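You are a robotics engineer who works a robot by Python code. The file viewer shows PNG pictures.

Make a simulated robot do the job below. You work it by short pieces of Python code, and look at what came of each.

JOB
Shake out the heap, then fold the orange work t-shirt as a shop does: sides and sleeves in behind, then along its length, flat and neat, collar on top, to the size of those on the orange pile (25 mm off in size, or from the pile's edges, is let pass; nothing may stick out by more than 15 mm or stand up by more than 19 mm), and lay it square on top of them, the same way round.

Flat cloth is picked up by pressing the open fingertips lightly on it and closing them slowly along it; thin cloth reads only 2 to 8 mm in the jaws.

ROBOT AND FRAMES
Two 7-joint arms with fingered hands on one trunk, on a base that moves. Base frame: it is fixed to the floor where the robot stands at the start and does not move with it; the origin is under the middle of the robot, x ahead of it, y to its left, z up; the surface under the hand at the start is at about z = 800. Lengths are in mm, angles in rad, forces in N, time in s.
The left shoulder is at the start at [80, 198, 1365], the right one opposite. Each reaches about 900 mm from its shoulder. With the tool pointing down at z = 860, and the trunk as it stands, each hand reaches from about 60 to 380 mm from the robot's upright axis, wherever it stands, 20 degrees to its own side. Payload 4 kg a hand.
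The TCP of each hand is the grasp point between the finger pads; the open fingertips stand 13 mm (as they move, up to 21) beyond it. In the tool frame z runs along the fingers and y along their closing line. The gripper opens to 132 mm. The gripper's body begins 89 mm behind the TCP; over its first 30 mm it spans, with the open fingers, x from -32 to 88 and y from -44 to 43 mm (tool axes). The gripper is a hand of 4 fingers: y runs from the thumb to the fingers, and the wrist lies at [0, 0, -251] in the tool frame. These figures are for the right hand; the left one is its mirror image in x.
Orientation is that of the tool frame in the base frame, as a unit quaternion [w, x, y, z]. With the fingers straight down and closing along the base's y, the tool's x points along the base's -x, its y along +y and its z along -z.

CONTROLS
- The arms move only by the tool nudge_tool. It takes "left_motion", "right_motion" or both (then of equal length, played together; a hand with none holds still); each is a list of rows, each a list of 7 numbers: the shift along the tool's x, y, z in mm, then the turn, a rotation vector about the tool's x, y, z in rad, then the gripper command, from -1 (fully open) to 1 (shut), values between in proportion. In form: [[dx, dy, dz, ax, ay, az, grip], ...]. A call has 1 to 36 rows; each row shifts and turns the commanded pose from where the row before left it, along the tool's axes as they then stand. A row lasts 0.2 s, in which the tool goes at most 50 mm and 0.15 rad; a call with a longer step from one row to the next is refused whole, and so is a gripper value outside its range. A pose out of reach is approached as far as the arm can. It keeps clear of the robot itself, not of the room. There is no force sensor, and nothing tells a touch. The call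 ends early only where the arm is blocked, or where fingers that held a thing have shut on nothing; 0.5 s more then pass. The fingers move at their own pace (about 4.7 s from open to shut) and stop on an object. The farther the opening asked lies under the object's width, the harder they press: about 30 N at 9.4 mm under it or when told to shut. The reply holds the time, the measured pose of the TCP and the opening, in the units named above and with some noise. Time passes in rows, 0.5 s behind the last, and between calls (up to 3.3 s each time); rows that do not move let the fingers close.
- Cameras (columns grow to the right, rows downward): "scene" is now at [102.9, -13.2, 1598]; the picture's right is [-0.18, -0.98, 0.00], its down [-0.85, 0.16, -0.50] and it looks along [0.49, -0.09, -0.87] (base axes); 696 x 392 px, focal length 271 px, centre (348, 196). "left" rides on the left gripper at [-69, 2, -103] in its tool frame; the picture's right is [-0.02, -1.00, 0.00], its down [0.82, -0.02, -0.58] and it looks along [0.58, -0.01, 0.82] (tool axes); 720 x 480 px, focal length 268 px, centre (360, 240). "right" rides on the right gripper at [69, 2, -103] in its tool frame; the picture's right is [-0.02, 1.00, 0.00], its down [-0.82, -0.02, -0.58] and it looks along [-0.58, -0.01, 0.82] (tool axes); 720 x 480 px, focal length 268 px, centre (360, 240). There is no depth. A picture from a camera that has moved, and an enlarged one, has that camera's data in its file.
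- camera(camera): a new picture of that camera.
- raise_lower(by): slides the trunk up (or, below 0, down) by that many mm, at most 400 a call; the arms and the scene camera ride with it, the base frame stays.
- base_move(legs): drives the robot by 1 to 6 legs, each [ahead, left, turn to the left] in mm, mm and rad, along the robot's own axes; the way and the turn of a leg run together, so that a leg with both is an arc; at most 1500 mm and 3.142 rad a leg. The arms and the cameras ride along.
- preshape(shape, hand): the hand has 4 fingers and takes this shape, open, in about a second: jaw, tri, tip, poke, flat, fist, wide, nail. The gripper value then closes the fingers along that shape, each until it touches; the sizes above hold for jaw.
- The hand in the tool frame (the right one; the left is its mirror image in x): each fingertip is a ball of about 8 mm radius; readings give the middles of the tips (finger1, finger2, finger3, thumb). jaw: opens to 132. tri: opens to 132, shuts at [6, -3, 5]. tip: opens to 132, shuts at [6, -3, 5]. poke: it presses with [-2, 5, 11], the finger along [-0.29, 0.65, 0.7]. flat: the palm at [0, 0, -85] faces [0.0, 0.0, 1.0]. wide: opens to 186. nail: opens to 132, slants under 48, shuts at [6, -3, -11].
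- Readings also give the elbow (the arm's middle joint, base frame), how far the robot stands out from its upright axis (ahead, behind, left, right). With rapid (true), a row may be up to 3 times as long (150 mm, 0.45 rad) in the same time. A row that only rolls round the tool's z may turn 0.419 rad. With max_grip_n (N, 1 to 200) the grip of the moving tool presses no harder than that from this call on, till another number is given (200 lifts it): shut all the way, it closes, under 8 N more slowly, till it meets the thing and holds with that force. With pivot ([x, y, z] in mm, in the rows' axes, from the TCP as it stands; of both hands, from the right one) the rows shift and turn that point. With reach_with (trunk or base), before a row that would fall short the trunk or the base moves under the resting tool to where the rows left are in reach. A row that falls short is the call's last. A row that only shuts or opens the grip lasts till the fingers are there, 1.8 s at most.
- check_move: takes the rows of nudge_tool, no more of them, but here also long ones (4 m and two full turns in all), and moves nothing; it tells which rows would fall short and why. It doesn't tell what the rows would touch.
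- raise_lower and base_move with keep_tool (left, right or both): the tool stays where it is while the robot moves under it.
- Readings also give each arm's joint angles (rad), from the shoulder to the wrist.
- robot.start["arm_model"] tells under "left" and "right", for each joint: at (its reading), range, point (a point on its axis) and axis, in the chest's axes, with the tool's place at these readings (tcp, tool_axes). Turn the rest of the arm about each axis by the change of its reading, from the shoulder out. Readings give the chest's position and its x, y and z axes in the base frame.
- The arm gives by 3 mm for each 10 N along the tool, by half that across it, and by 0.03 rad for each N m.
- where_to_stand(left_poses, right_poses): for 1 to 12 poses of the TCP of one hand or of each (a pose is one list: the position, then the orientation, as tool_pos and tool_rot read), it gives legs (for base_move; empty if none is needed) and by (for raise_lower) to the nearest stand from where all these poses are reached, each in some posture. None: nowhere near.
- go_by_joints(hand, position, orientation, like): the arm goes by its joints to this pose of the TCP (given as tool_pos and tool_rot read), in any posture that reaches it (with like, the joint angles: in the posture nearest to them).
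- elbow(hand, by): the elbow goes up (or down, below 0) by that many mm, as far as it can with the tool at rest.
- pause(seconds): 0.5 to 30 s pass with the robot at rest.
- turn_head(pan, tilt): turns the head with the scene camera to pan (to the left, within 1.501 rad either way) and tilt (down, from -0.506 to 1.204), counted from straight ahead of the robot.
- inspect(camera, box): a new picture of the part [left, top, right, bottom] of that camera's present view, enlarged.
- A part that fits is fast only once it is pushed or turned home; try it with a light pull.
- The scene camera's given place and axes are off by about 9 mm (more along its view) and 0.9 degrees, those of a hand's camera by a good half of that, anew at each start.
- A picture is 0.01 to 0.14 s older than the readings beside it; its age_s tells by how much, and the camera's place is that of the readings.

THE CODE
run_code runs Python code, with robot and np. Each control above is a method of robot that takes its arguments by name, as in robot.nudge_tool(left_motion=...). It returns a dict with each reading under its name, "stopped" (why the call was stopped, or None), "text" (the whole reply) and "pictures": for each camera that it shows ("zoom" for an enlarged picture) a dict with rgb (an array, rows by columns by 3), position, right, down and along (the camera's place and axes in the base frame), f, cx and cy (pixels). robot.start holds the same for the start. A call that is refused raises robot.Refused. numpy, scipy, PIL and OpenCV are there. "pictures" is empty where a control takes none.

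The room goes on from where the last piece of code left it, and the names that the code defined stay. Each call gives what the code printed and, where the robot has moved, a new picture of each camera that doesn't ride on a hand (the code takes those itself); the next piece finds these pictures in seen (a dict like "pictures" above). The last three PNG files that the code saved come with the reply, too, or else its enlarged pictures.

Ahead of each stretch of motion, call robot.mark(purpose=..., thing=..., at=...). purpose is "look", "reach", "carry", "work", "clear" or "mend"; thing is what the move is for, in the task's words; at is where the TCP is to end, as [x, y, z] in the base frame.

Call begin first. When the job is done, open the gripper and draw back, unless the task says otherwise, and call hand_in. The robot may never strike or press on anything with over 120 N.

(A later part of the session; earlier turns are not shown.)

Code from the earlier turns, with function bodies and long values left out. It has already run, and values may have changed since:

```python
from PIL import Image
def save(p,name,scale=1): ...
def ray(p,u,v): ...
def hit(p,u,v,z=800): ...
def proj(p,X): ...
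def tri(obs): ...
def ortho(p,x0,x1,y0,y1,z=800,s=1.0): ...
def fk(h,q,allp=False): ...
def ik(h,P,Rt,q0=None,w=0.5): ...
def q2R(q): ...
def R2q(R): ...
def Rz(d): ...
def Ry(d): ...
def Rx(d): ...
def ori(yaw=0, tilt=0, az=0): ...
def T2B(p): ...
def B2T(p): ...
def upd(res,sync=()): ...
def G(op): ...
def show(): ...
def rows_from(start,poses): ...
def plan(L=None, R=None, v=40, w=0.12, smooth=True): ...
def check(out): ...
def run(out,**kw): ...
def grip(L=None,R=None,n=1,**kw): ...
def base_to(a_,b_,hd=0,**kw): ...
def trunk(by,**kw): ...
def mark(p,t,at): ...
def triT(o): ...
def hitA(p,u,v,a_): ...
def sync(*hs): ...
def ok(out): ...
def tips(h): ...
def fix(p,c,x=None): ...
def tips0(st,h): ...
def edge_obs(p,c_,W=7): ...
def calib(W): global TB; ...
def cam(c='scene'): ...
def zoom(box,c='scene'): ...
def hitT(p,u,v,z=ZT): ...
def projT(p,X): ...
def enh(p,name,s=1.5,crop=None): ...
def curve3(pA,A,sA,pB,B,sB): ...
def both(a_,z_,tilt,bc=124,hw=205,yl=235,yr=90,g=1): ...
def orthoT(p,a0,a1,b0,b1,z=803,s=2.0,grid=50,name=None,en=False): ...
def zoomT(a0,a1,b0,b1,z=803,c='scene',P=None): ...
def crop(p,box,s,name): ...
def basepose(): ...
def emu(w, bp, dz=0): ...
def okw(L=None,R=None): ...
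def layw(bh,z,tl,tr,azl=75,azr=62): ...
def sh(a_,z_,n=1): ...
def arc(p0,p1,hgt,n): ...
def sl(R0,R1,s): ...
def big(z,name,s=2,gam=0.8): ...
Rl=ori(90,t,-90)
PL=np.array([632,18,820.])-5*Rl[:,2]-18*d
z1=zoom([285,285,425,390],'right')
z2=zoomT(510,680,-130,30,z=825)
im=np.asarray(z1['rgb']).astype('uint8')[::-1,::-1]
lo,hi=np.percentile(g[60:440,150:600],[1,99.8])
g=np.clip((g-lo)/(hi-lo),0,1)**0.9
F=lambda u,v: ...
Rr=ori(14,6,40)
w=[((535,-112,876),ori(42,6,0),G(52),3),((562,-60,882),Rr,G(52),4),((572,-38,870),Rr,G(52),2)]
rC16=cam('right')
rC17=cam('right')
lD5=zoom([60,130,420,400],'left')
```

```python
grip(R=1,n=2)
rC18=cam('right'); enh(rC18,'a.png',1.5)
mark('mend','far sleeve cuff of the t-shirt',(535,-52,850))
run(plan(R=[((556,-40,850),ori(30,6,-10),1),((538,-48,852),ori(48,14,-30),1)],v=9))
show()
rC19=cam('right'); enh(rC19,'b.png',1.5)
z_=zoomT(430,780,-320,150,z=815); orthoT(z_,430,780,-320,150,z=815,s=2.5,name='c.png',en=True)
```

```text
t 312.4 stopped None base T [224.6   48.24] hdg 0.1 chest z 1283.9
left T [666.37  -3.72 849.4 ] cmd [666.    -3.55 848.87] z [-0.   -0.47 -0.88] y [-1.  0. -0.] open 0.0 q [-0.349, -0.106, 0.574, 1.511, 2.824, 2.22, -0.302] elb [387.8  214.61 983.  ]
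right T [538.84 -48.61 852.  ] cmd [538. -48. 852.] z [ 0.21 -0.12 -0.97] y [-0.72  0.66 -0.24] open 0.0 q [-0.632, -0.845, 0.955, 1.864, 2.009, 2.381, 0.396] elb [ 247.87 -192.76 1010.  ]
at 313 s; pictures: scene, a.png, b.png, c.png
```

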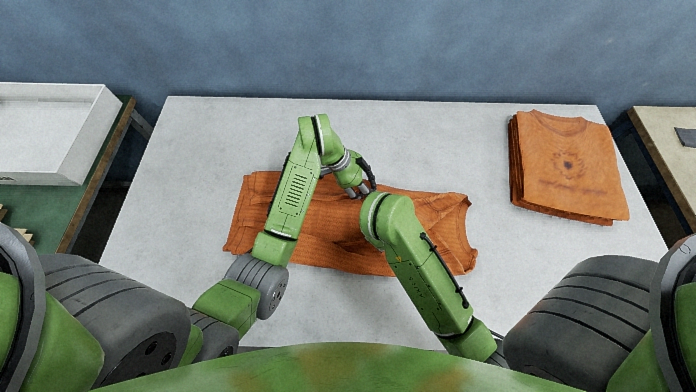

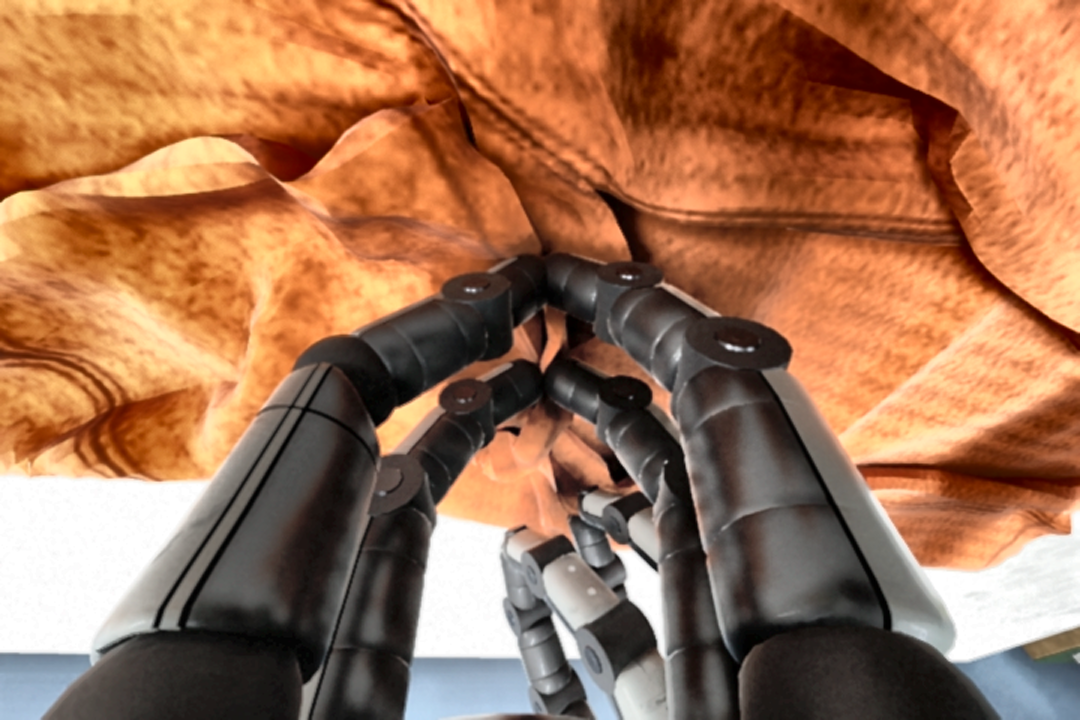

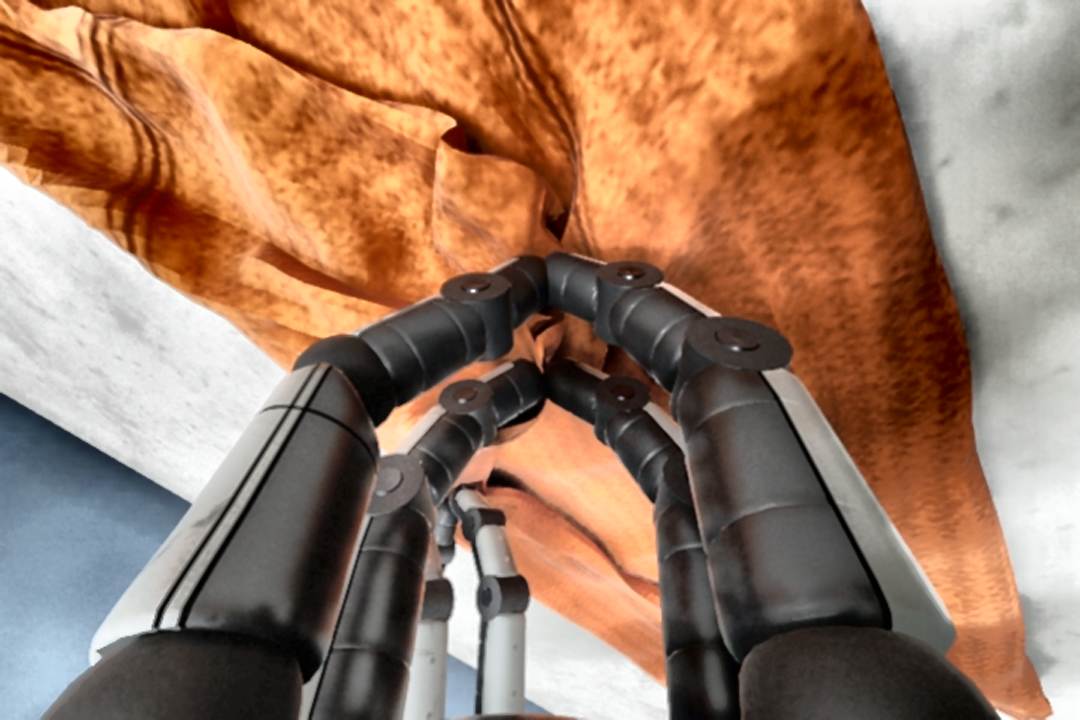

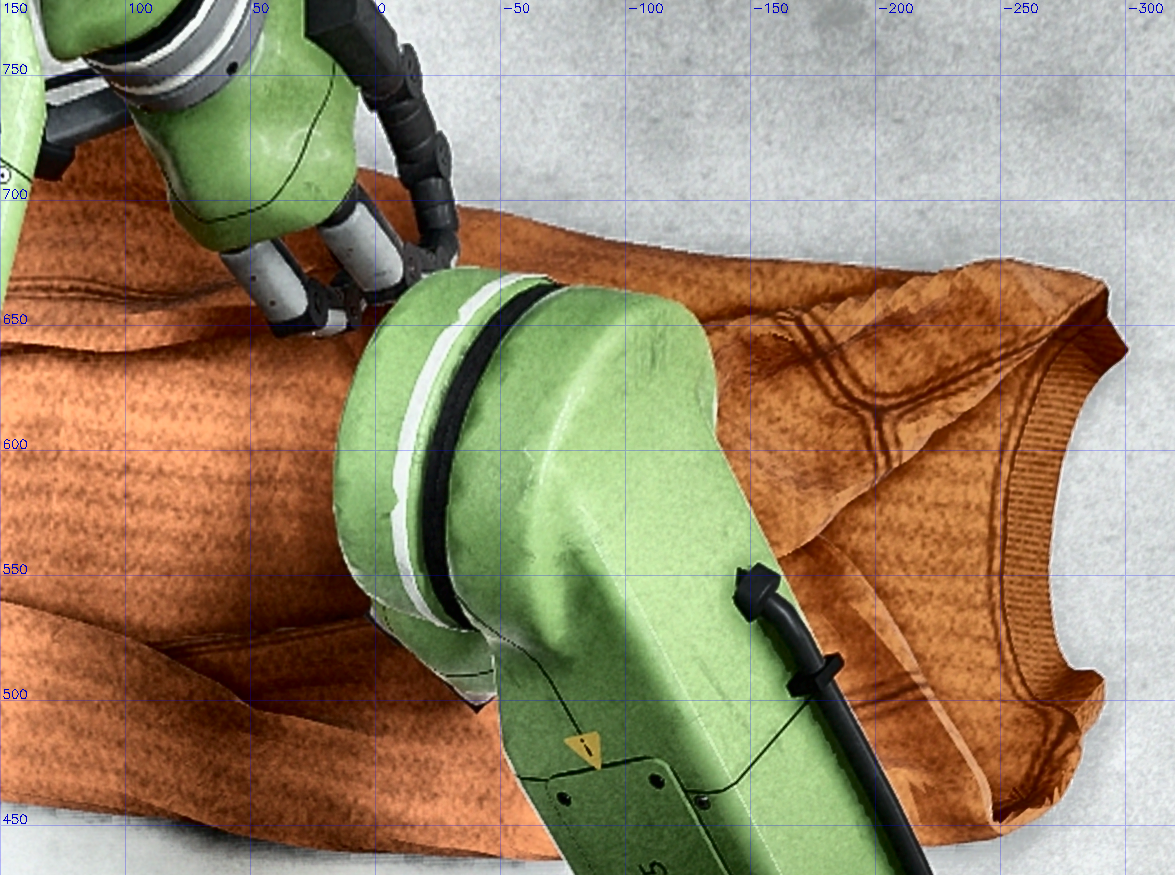

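```python
lD6=cam('left'); Image.fromarray(np.asarray(lD6['rgb']).astype('uint8')[::-1,::-1]).resize((1440,960),Image.BICUBIC).save('a.png')
def bigf(z,name,s=2):
    im=np.asarray(z['rgb']).astype('uint8')[::-1,::-1]; g=im.astype('float32')
    m=(g[...,0]-g[...,2])>25; lo,hi=np.percentile(g[...,1][m],[0.5,99.7]); g=np.clip((g-0.6*lo)/(hi*1.25-0.6*lo),0,1)**0.85
    Image.fromarray((g*255).astype('uint8')).resize((int(im.shape[1]*s),int(im.shape[0]*s)),Image.BICUBIC).save(name)
bigf(zoom([130,140,400,320],'left'),'b.png')
bigf(zoom([270,190,440,340],'right'),'c.png')
```

```text
at 317 s; pictures: a.png, b.png, c.png
```

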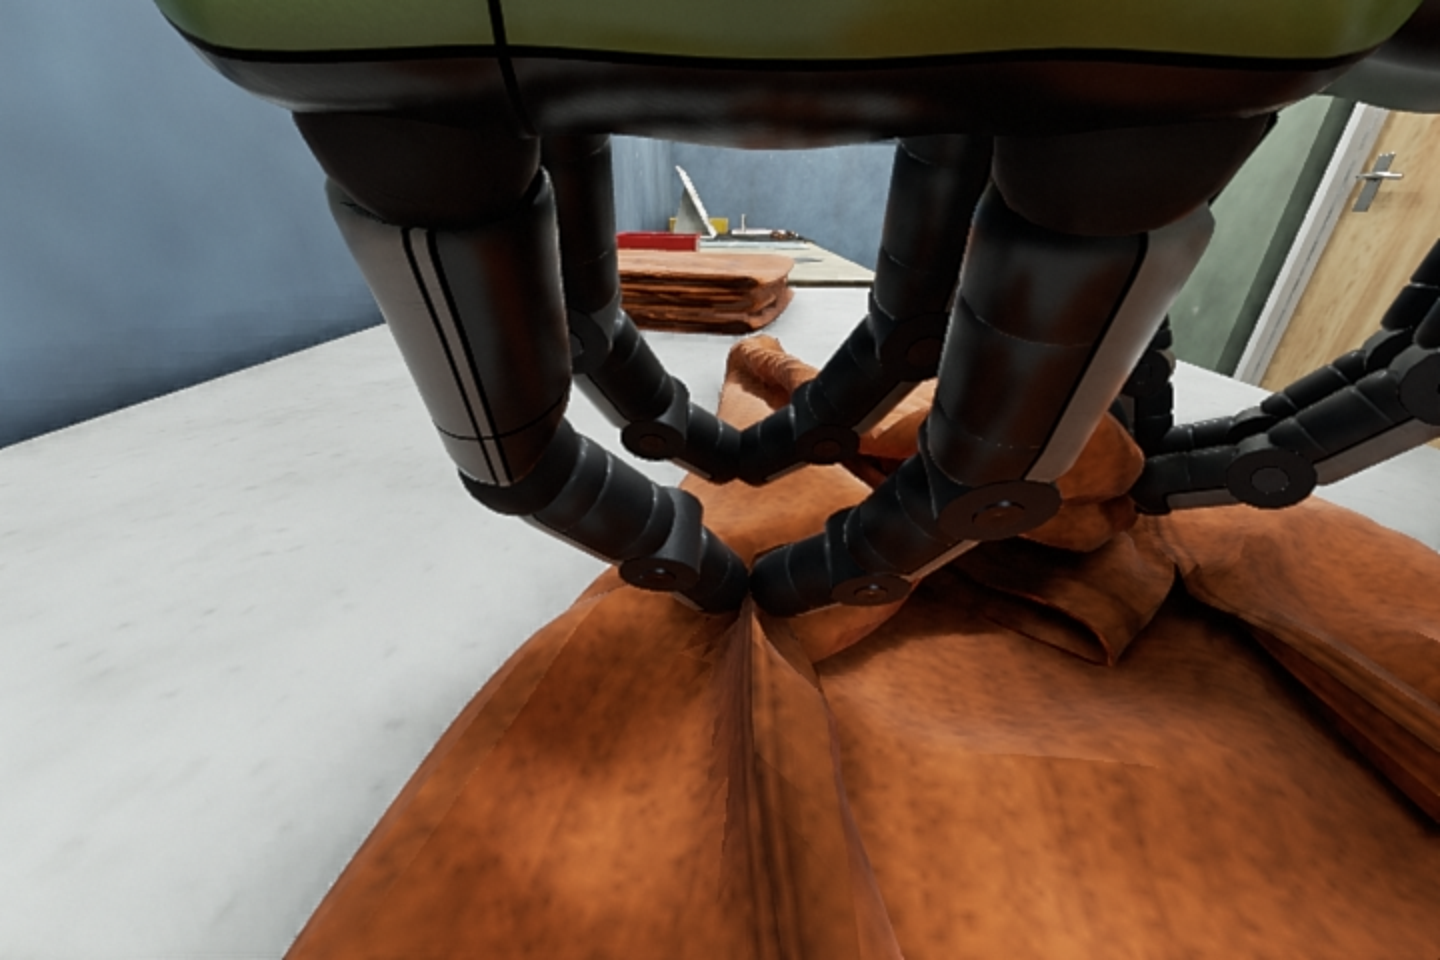

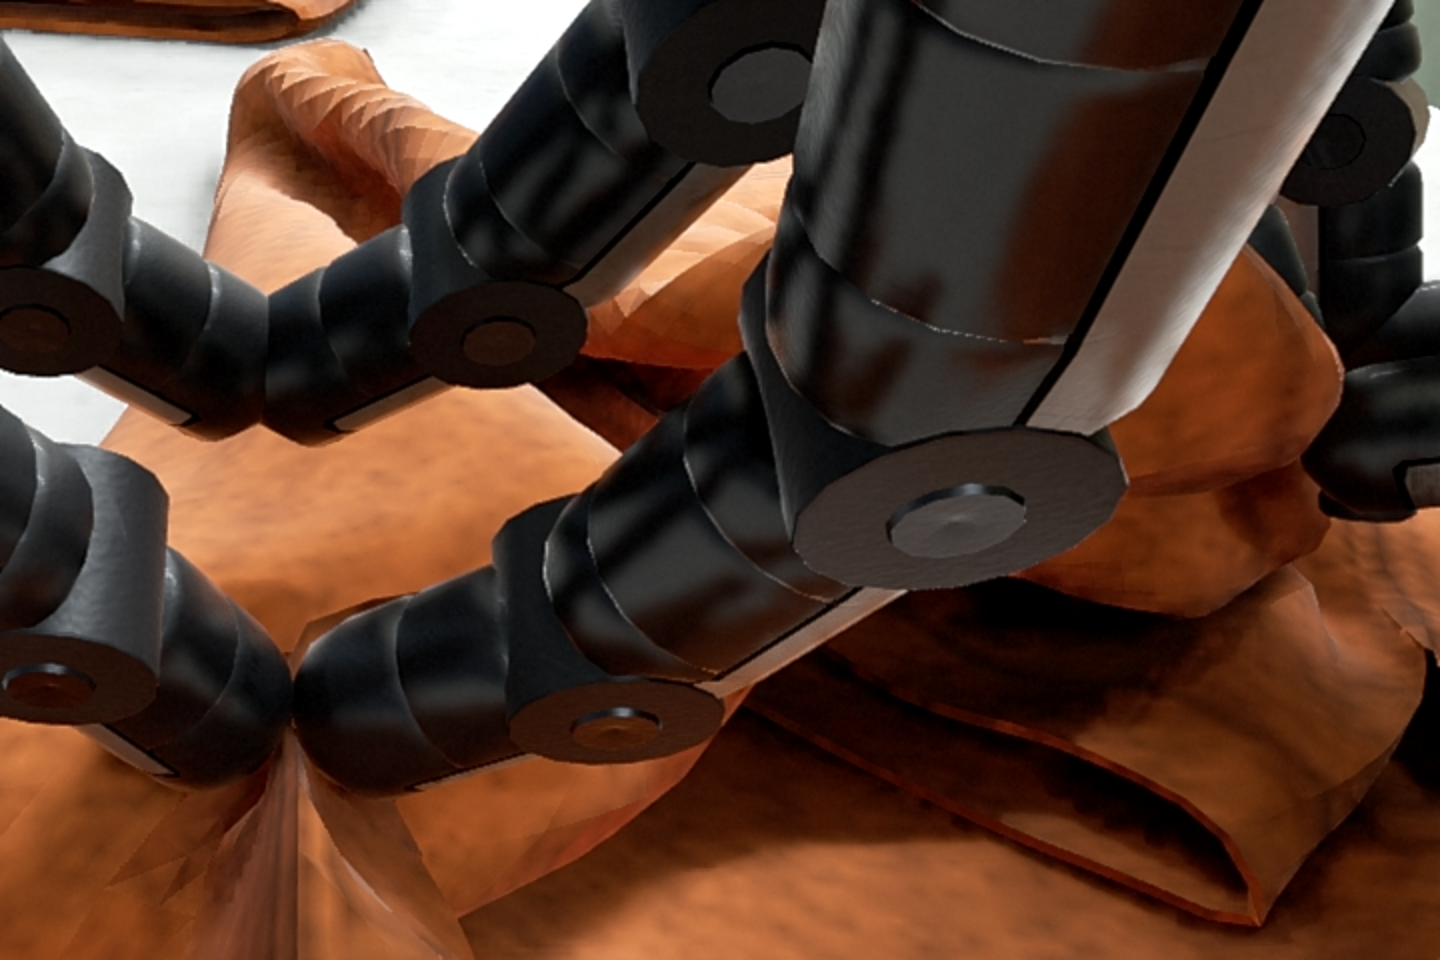

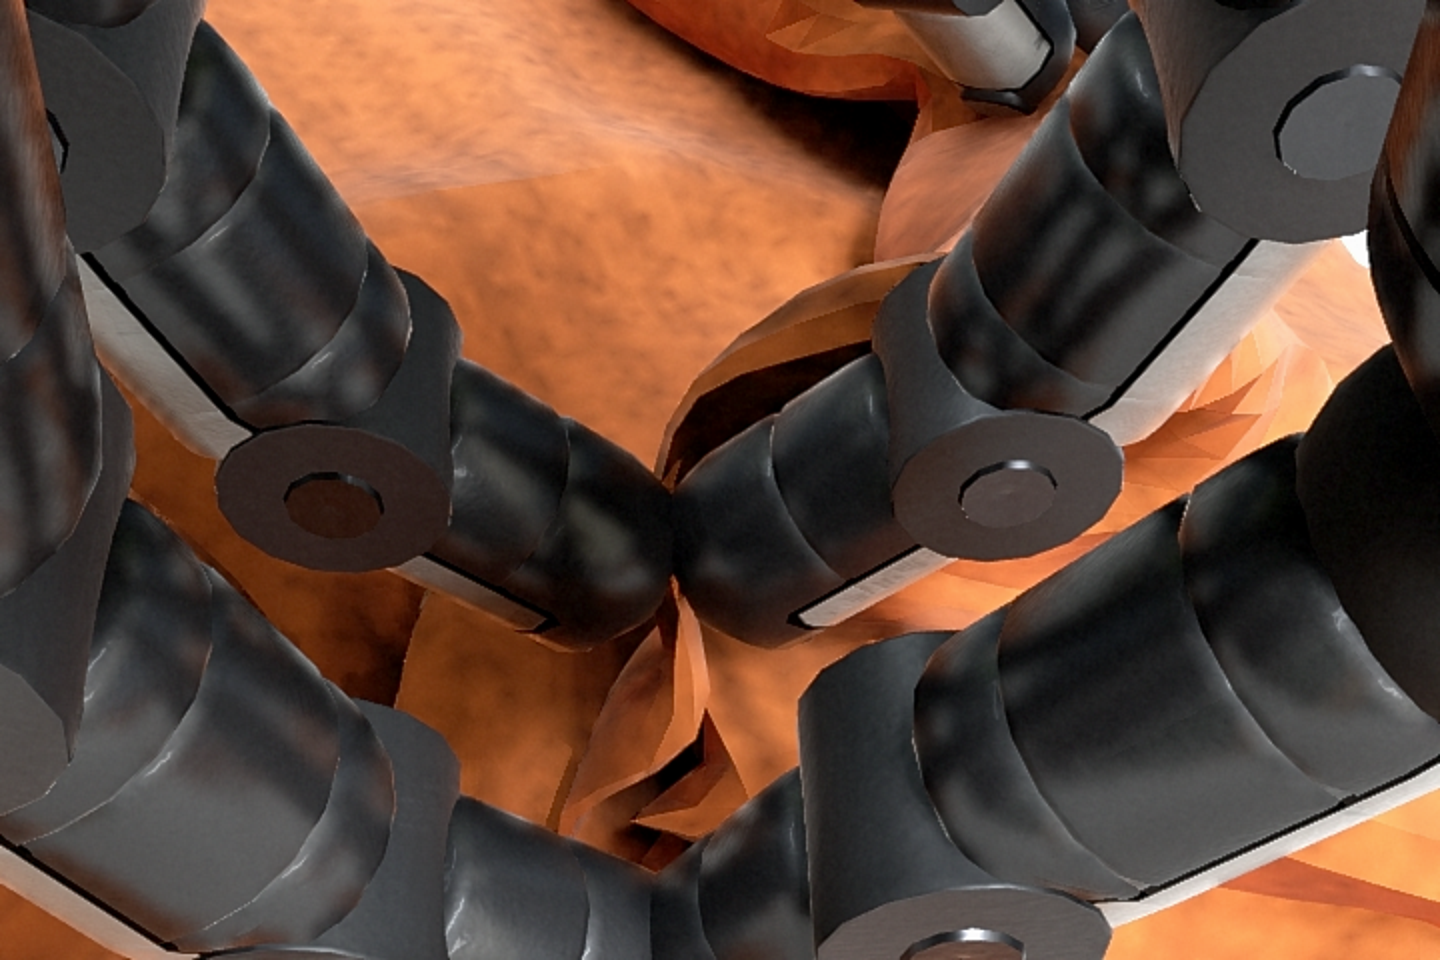

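```python
for yw,tl in ((85,10),(80,0),(75,15),(85,20)):
    w=[((556,-55,895),ori(56,14,-40),1),((605,-62,932),ori(68,12,-60),1),((655,-68,950),ori(yw-5,tl,-80),1),((700,-70,955),ori(yw,tl,-90),1)]
    print(yw,tl,ok(plan(R=w,v=20)))
```

```text
85 10 (True, '')
80 0 (True, '')
75 15 (True, '')
85 20 (True, '')
at 319 s; pictures: scene
```

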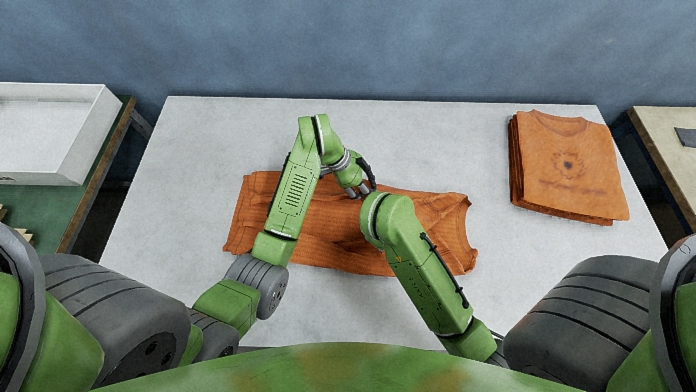

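```python
mark('mend','far sleeve of the t-shirt',(700,-70,953))
w=[((558,-55,893),ori(56,14,-40),1),((606,-62,928),ori(68,12,-60),1),((655,-68,946),ori(78,12,-80),1),((700,-70,953),ori(85,12,-90),1)]
run(plan(R=w,v=20)); show()
lD7=cam('left'); Image.fromarray(np.asarray(lD7['rgb']).astype('uint8')[::-1,::-1]).resize((1080,720),Image.BICUBIC).save('a.png')
rC20=cam('right'); enh(rC20,'b.png',1.5)
z_=zoomT(430,850,-320,100,z=850); big(z_,'c.png',2)
```

```text
t 322.1 stopped None base T [224.6   48.24] hdg 0.1 chest z 1285.5
left T [669.15  -3.48 852.5 ] cmd [666.    -3.55 848.87] z [ 0.   -0.48 -0.88] y [-1. -0. -0.] open 0.0 q [-0.346, -0.105, 0.576, 1.513, 2.827, 2.218, -0.3] elb [388.74 214.95 985.  ]
right T [699.86 -70.39 949.6 ] cmd [700. -70. 953.] z [-0.01 -0.21 -0.98] y [-1.    0.09 -0.01] open 0.0 q [-0.321, -0.305, 1.574, 0.703, 1.698, 2.777, -0.895] elb [ 419.57 -111.27 1110.  ]
at 323 s; pictures: scene, a.png, b.png, c.png
```

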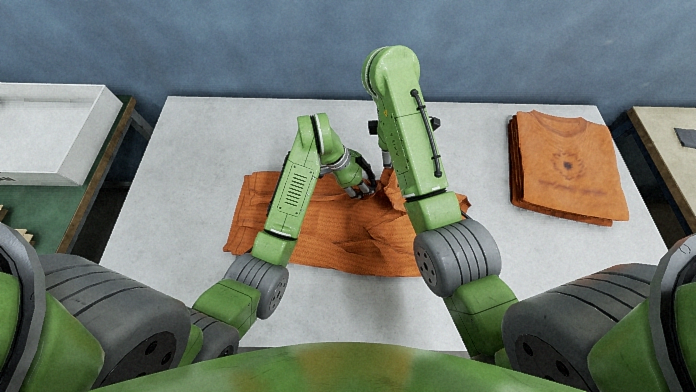

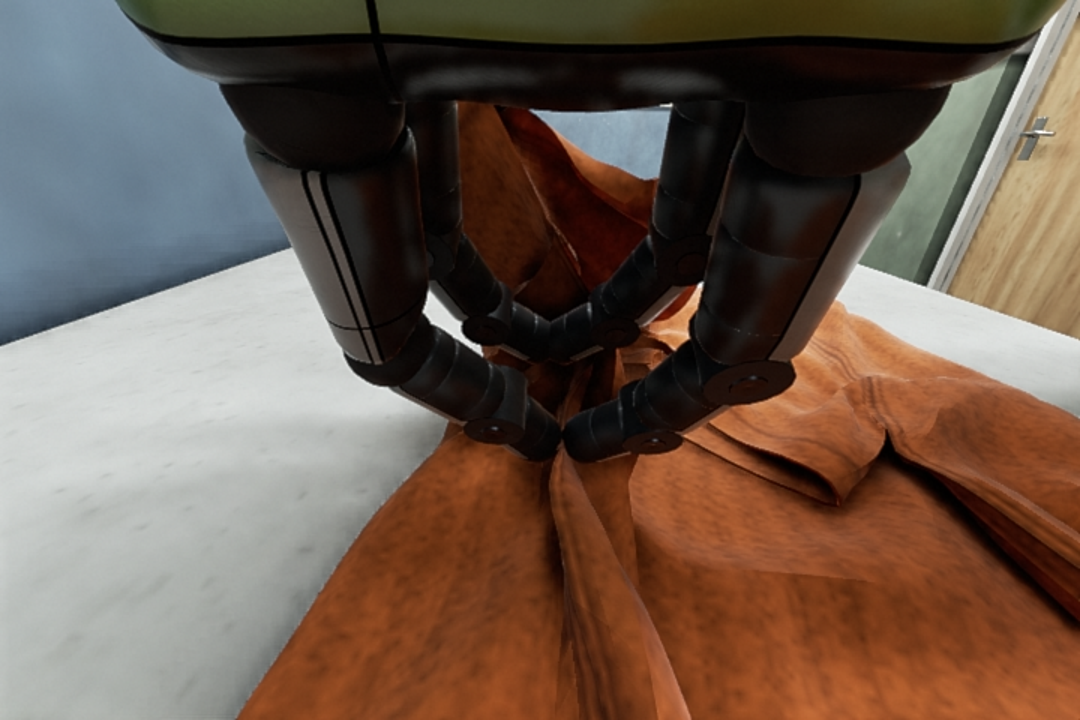

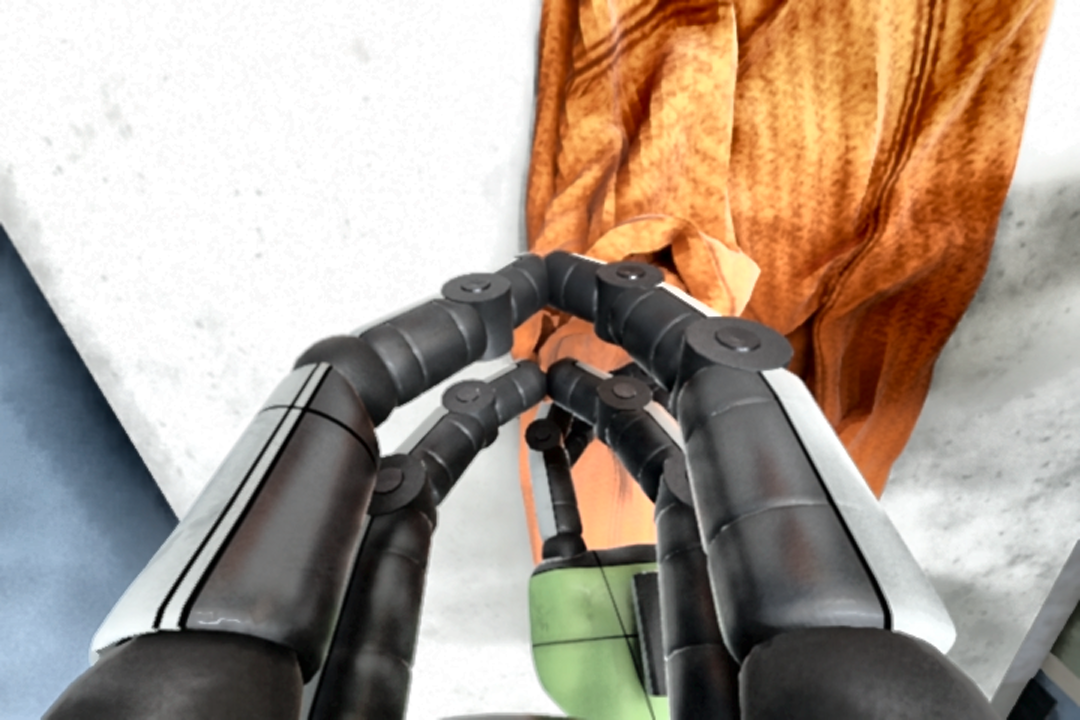

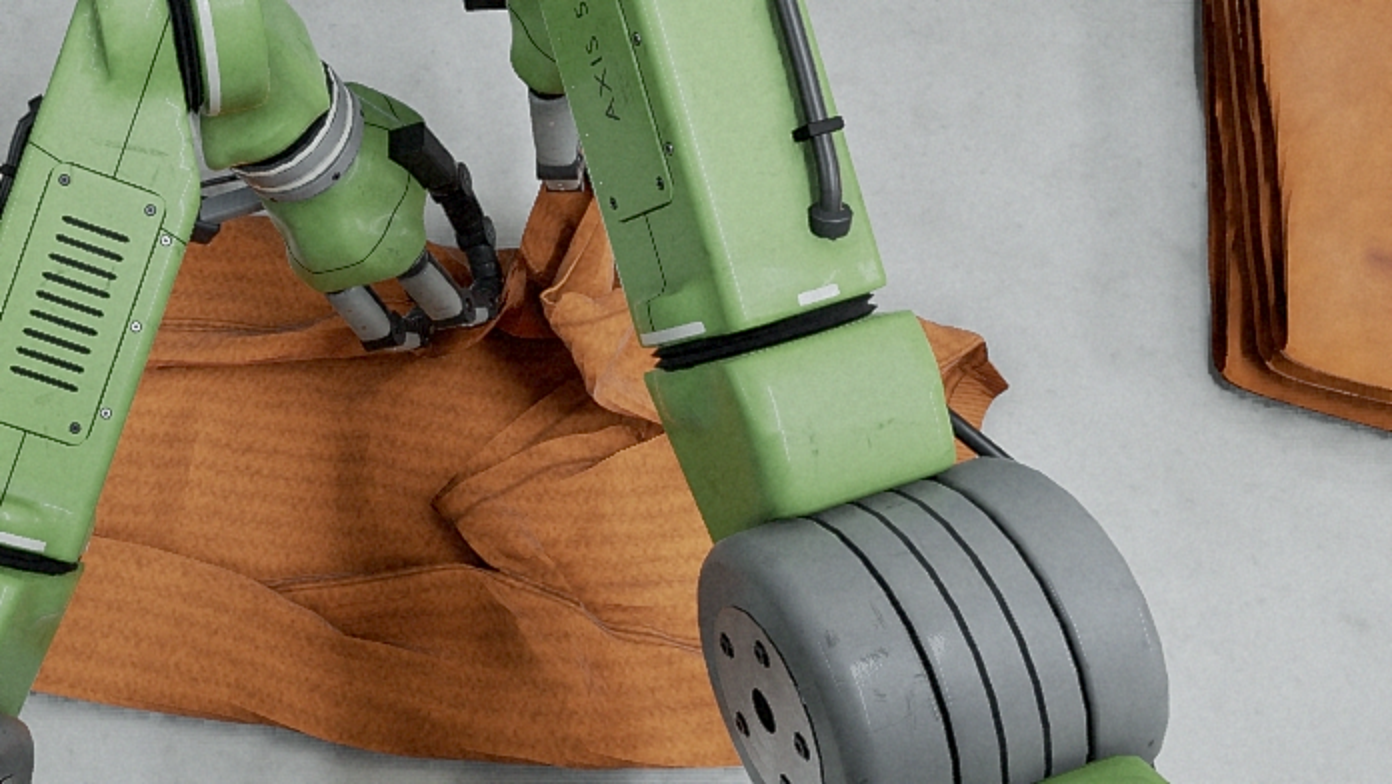

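```python
mark('clear','far side flap of the t-shirt',(625,110,900))
grip(L=G(26),n=1)
o=plan(L=[(PL+[32,25,40],Rl,G(40)),((625,110,900),ori(100,28,-75),G(50))],v=25); print(ok(o)); run(o); show()
lD8=cam('left'); Image.fromarray(np.asarray(lD8['rgb']).astype('uint8')[::-1,::-1]).resize((1080,720),Image.BICUBIC).save('a.png')
bigf(zoom([230,210,500,410],'left'),'b.png')
z_=zoomT(560,830,-200,60,z=870); big(z_,'c.png',2)
```

```text
(True, '')
t 326.8 stopped None base T [224.6   48.24] hdg 0.1 chest z 1283.2
left T [625.14 110.37 900.2 ] cmd [625. 110. 900.] z [ 0.12 -0.45 -0.88] y [-0.98 -0.18 -0.04] open 49.0 q [-0.075, -0.421, 0.731, 1.857, 2.63, 2.532, -0.529] elb [320.28 243.9  981.  ]
right T [700.04 -70.32 952.1 ] cmd [700. -70. 953.] z [-0.   -0.2  -0.98] y [-1.    0.09 -0.02] open 0.0 q [-0.316, -0.304, 1.588, 0.696, 1.7, 2.784, -0.904] elb [ 419.9  -112.21 1110.  ]
at 328 s; pictures: scene, a.png, b.png, c.png
```

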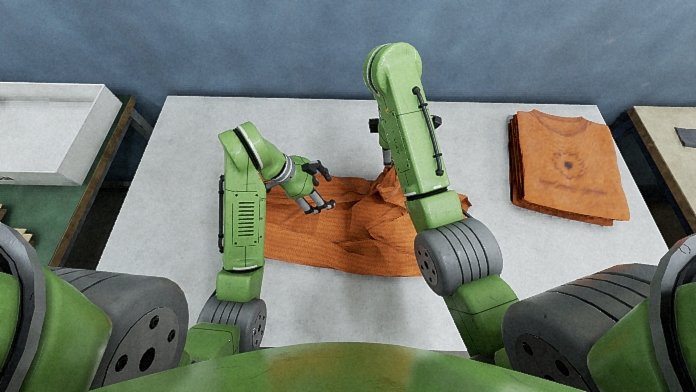

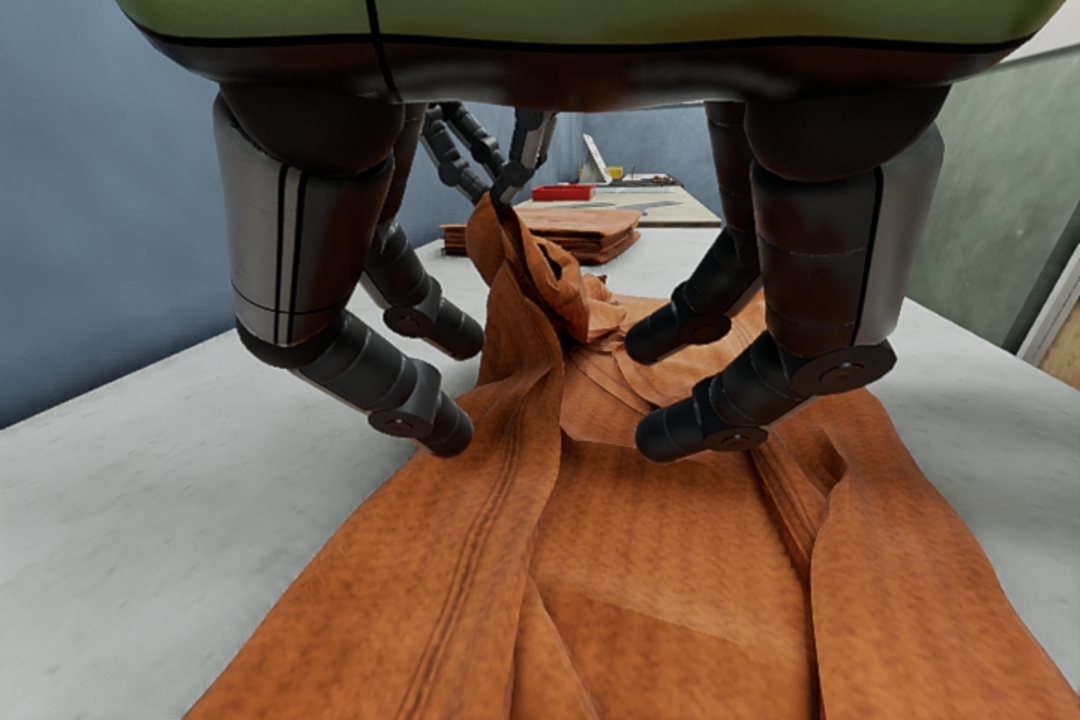

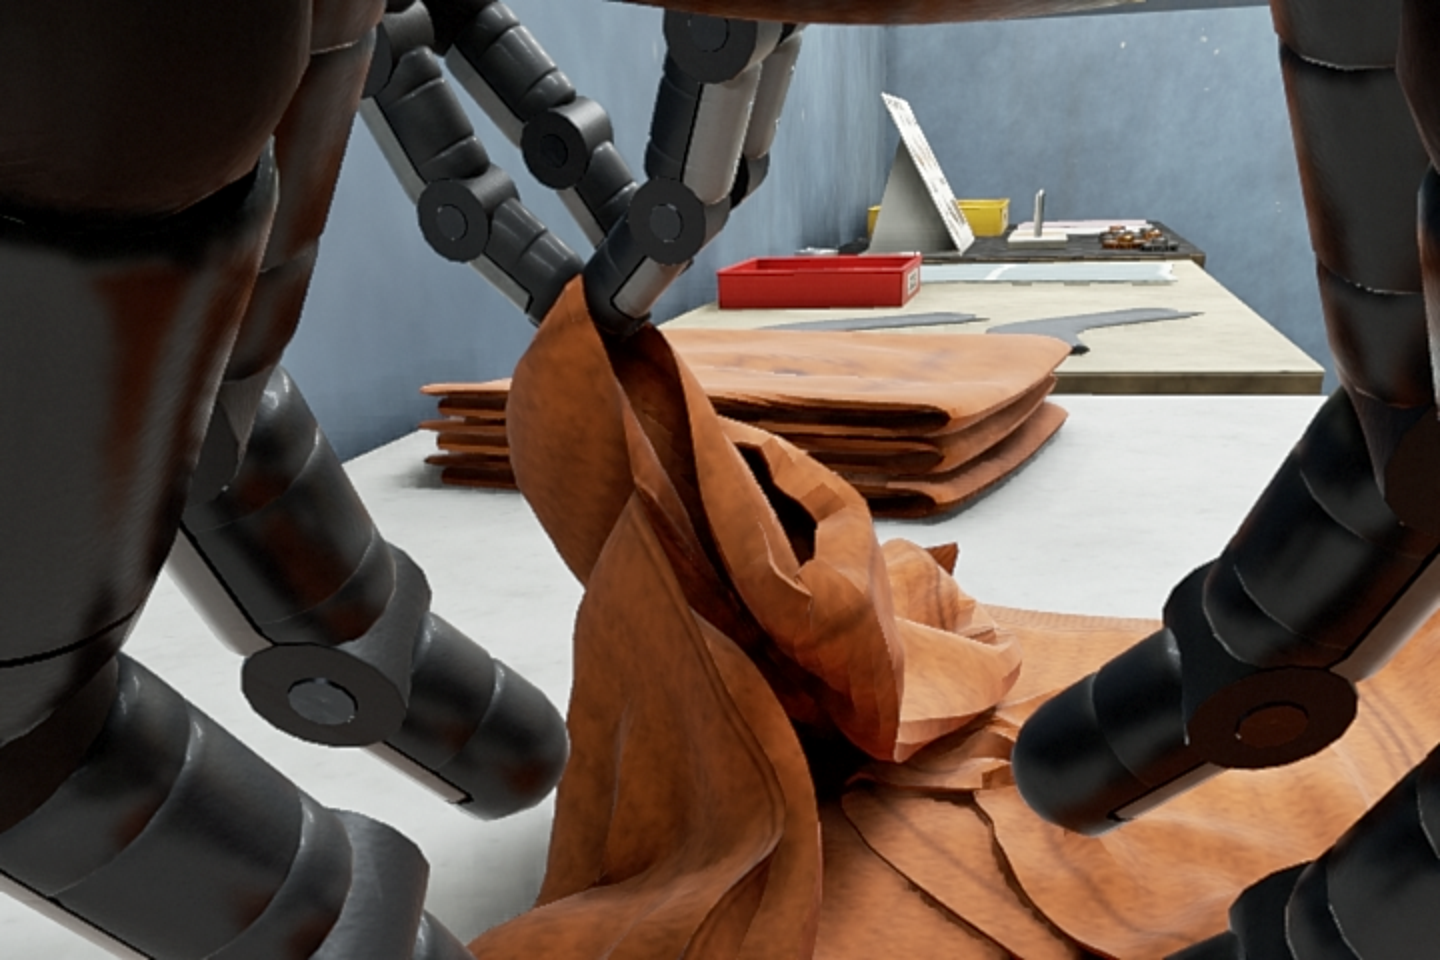

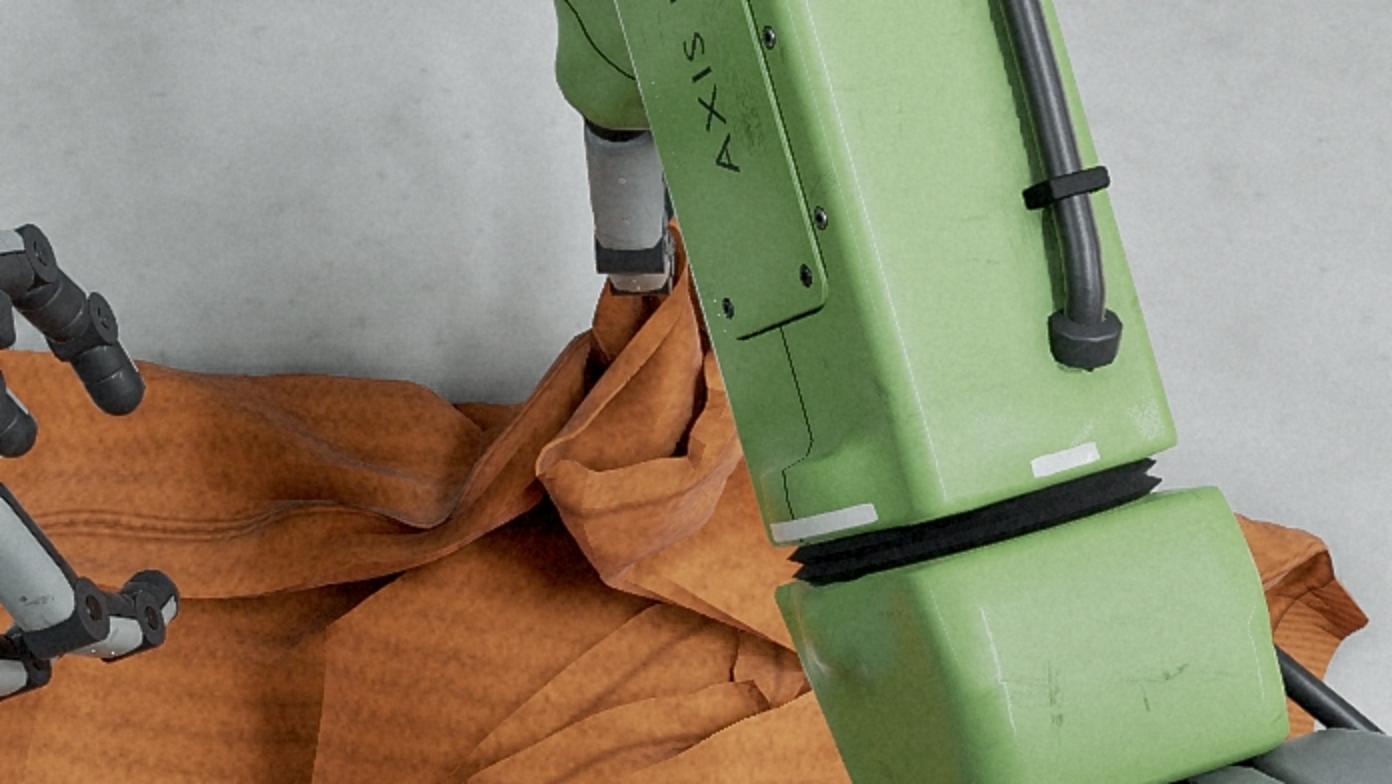

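```python
zA=zoom([340,270,440,365],'left'); bigf(zA,'a.png')
bigf(zoom([290,130,470,290],'right'),'b.png')
rC21=cam('right'); bigf(zoom([280,0,620,230],'right'),'c.png')
```

```text
at 332 s; pictures: a.png, b.png, c.png
```

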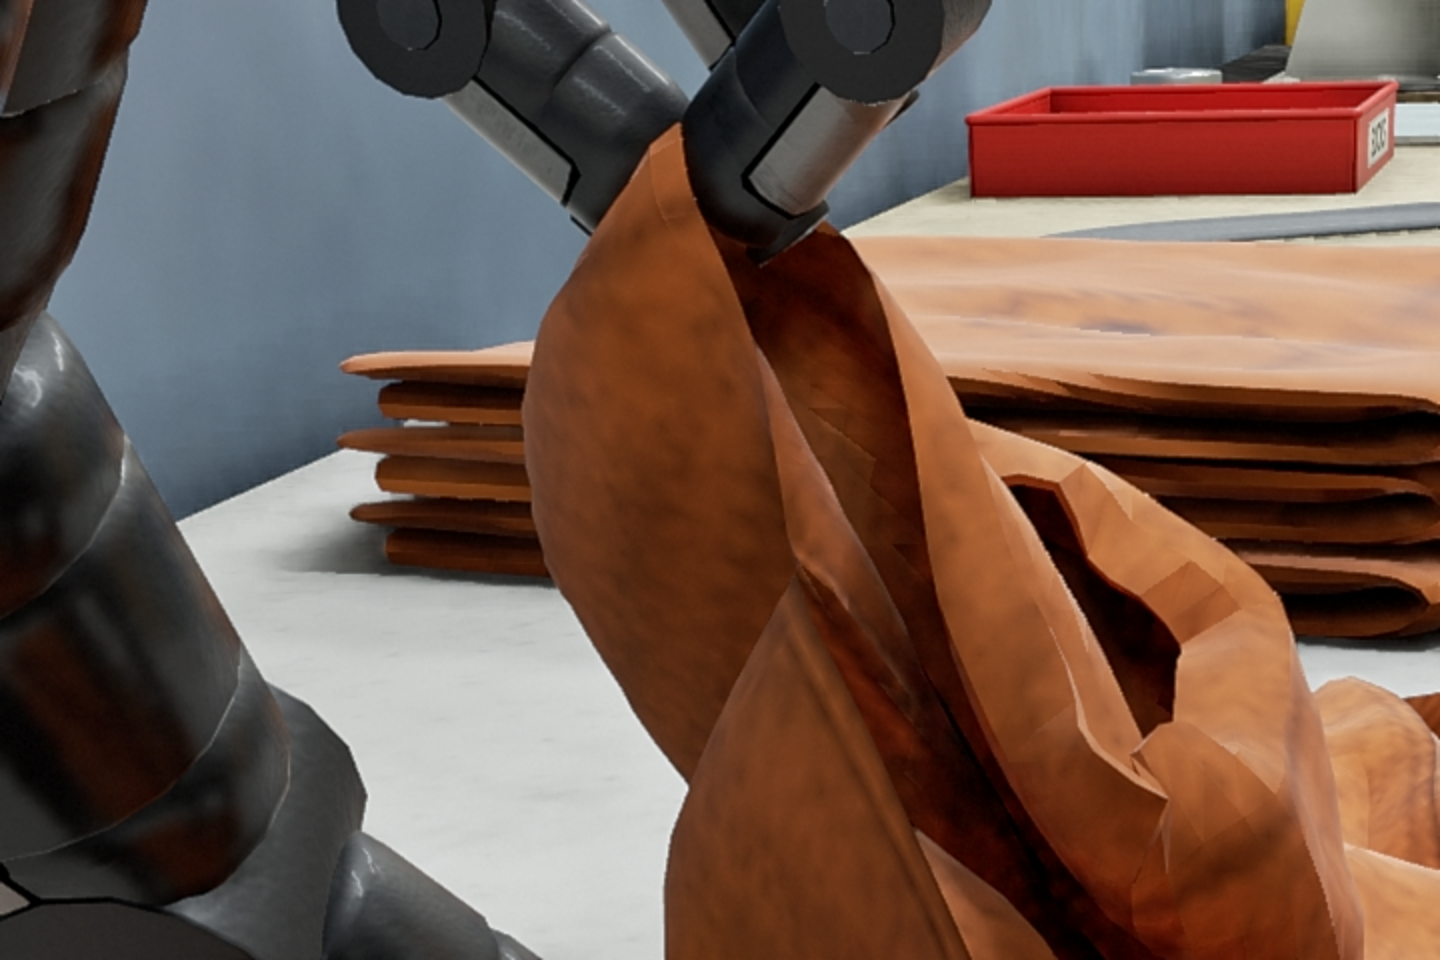

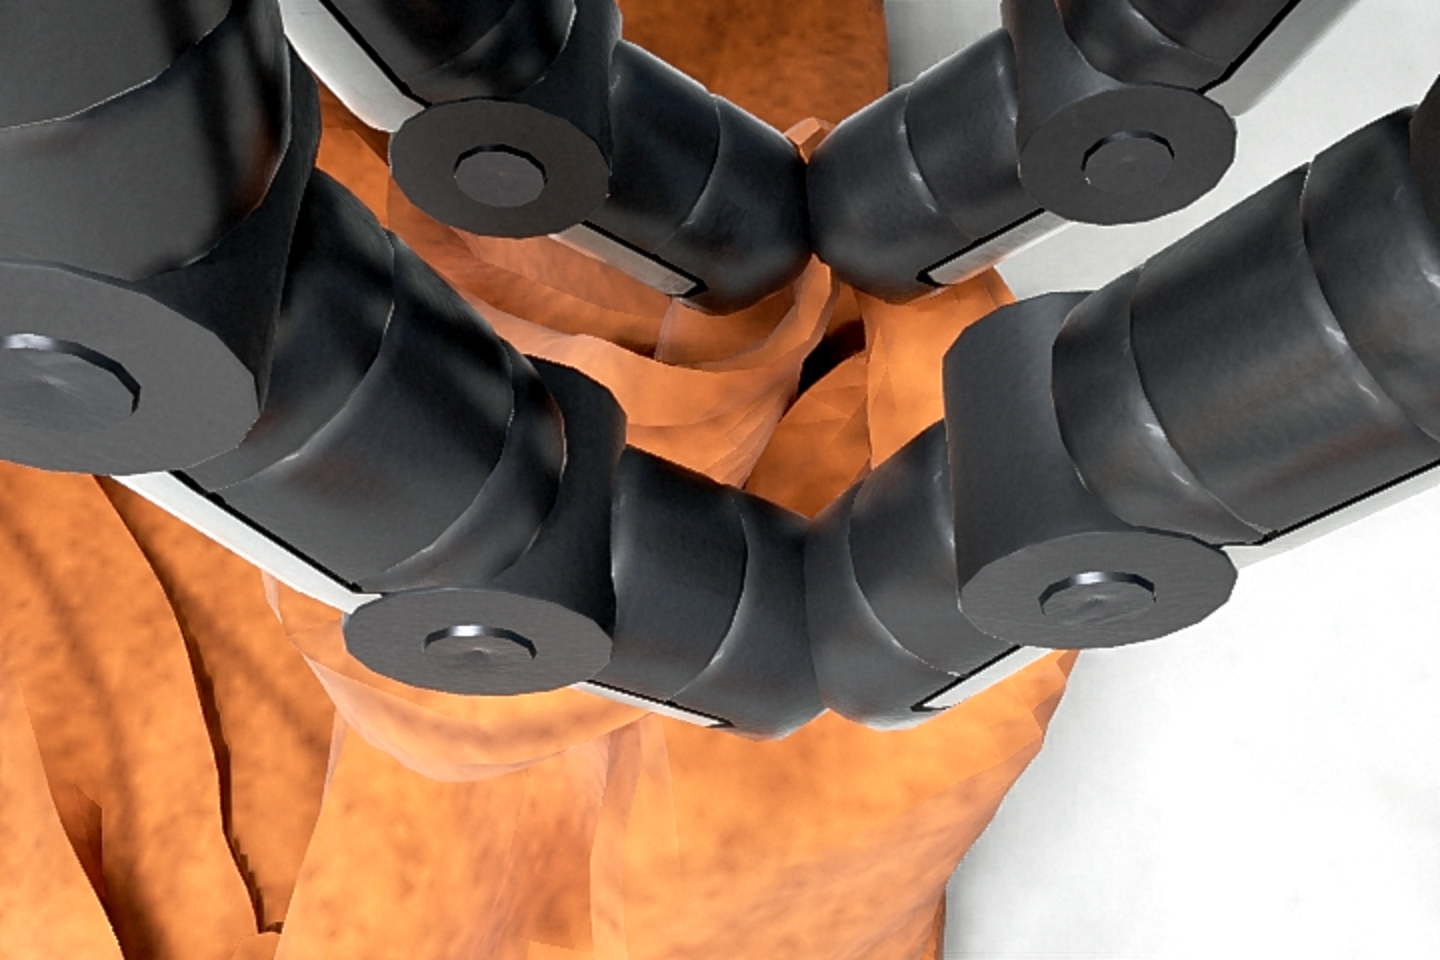

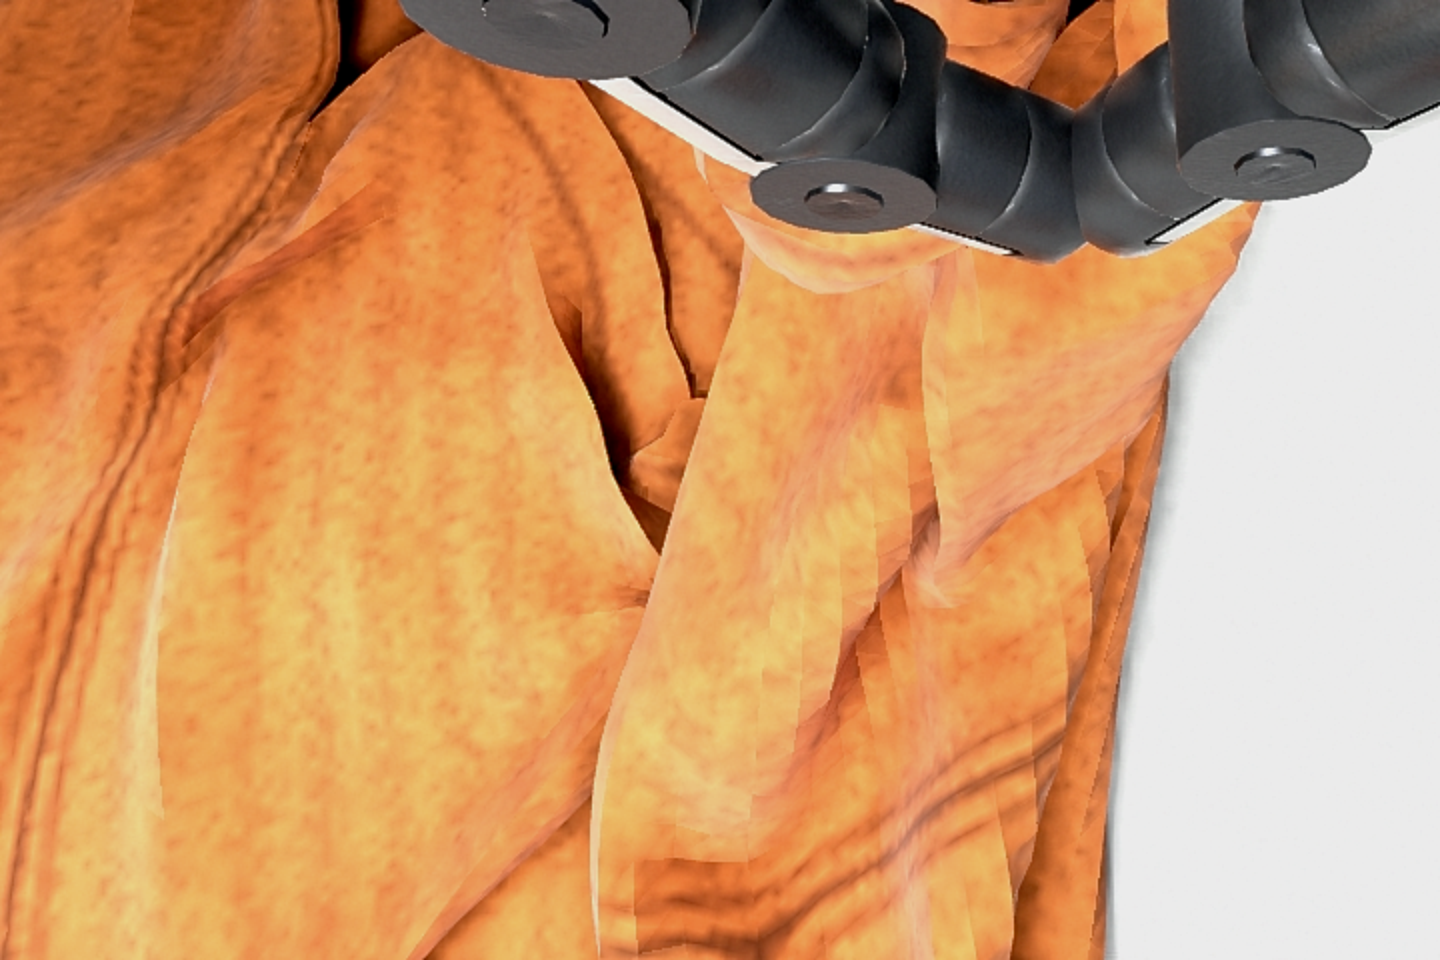

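```python
mark('mend','far sleeve of the t-shirt',(586,-34,832))
w=[((668,-56,942),ori(78,14,-70),1),((625,-42,905),ori(66,22,-45),1),((597,-36,865),ori(58,28,-35),1),((586,-34,832),ori(55,30,-33),1)]
o=plan(R=w,v=18); print(ok(o)); run(o); show()
lD9=cam('left'); bigf(zoom([230,170,530,400],'left'),'a.png')
rC22=cam('right'); enh(rC22,'b.png',1.5)
z_=zoomT(430,780,-320,150,z=815); orthoT(z_,430,780,-320,150,z=815,s=2.5,name='c.png',en=True)
```

```text
(True, '')
t 335.1 stopped None base T [224.6   48.24] hdg 0.1 chest z 1280.0
left T [625.21 110.18 900.5 ] cmd [625. 110. 900.] z [ 0.12 -0.45 -0.88] y [-0.98 -0.18 -0.04] open 49.0 q [-0.075, -0.443, 0.78, 1.827, 2.634, 2.527, -0.525] elb [320.28 243.9  982.  ]
right T [585.64 -33.97 830.9 ] cmd [586. -34. 832.] z [ 0.41 -0.27 -0.87] y [-0.71  0.51 -0.49] open 0.0 q [-0.806, -0.665, 0.796, 1.765, 1.841, 2.204, 0.513] elb [ 273.35 -183.81  986.  ]
at 337 s; pictures: scene, a.png, b.png, c.png
```

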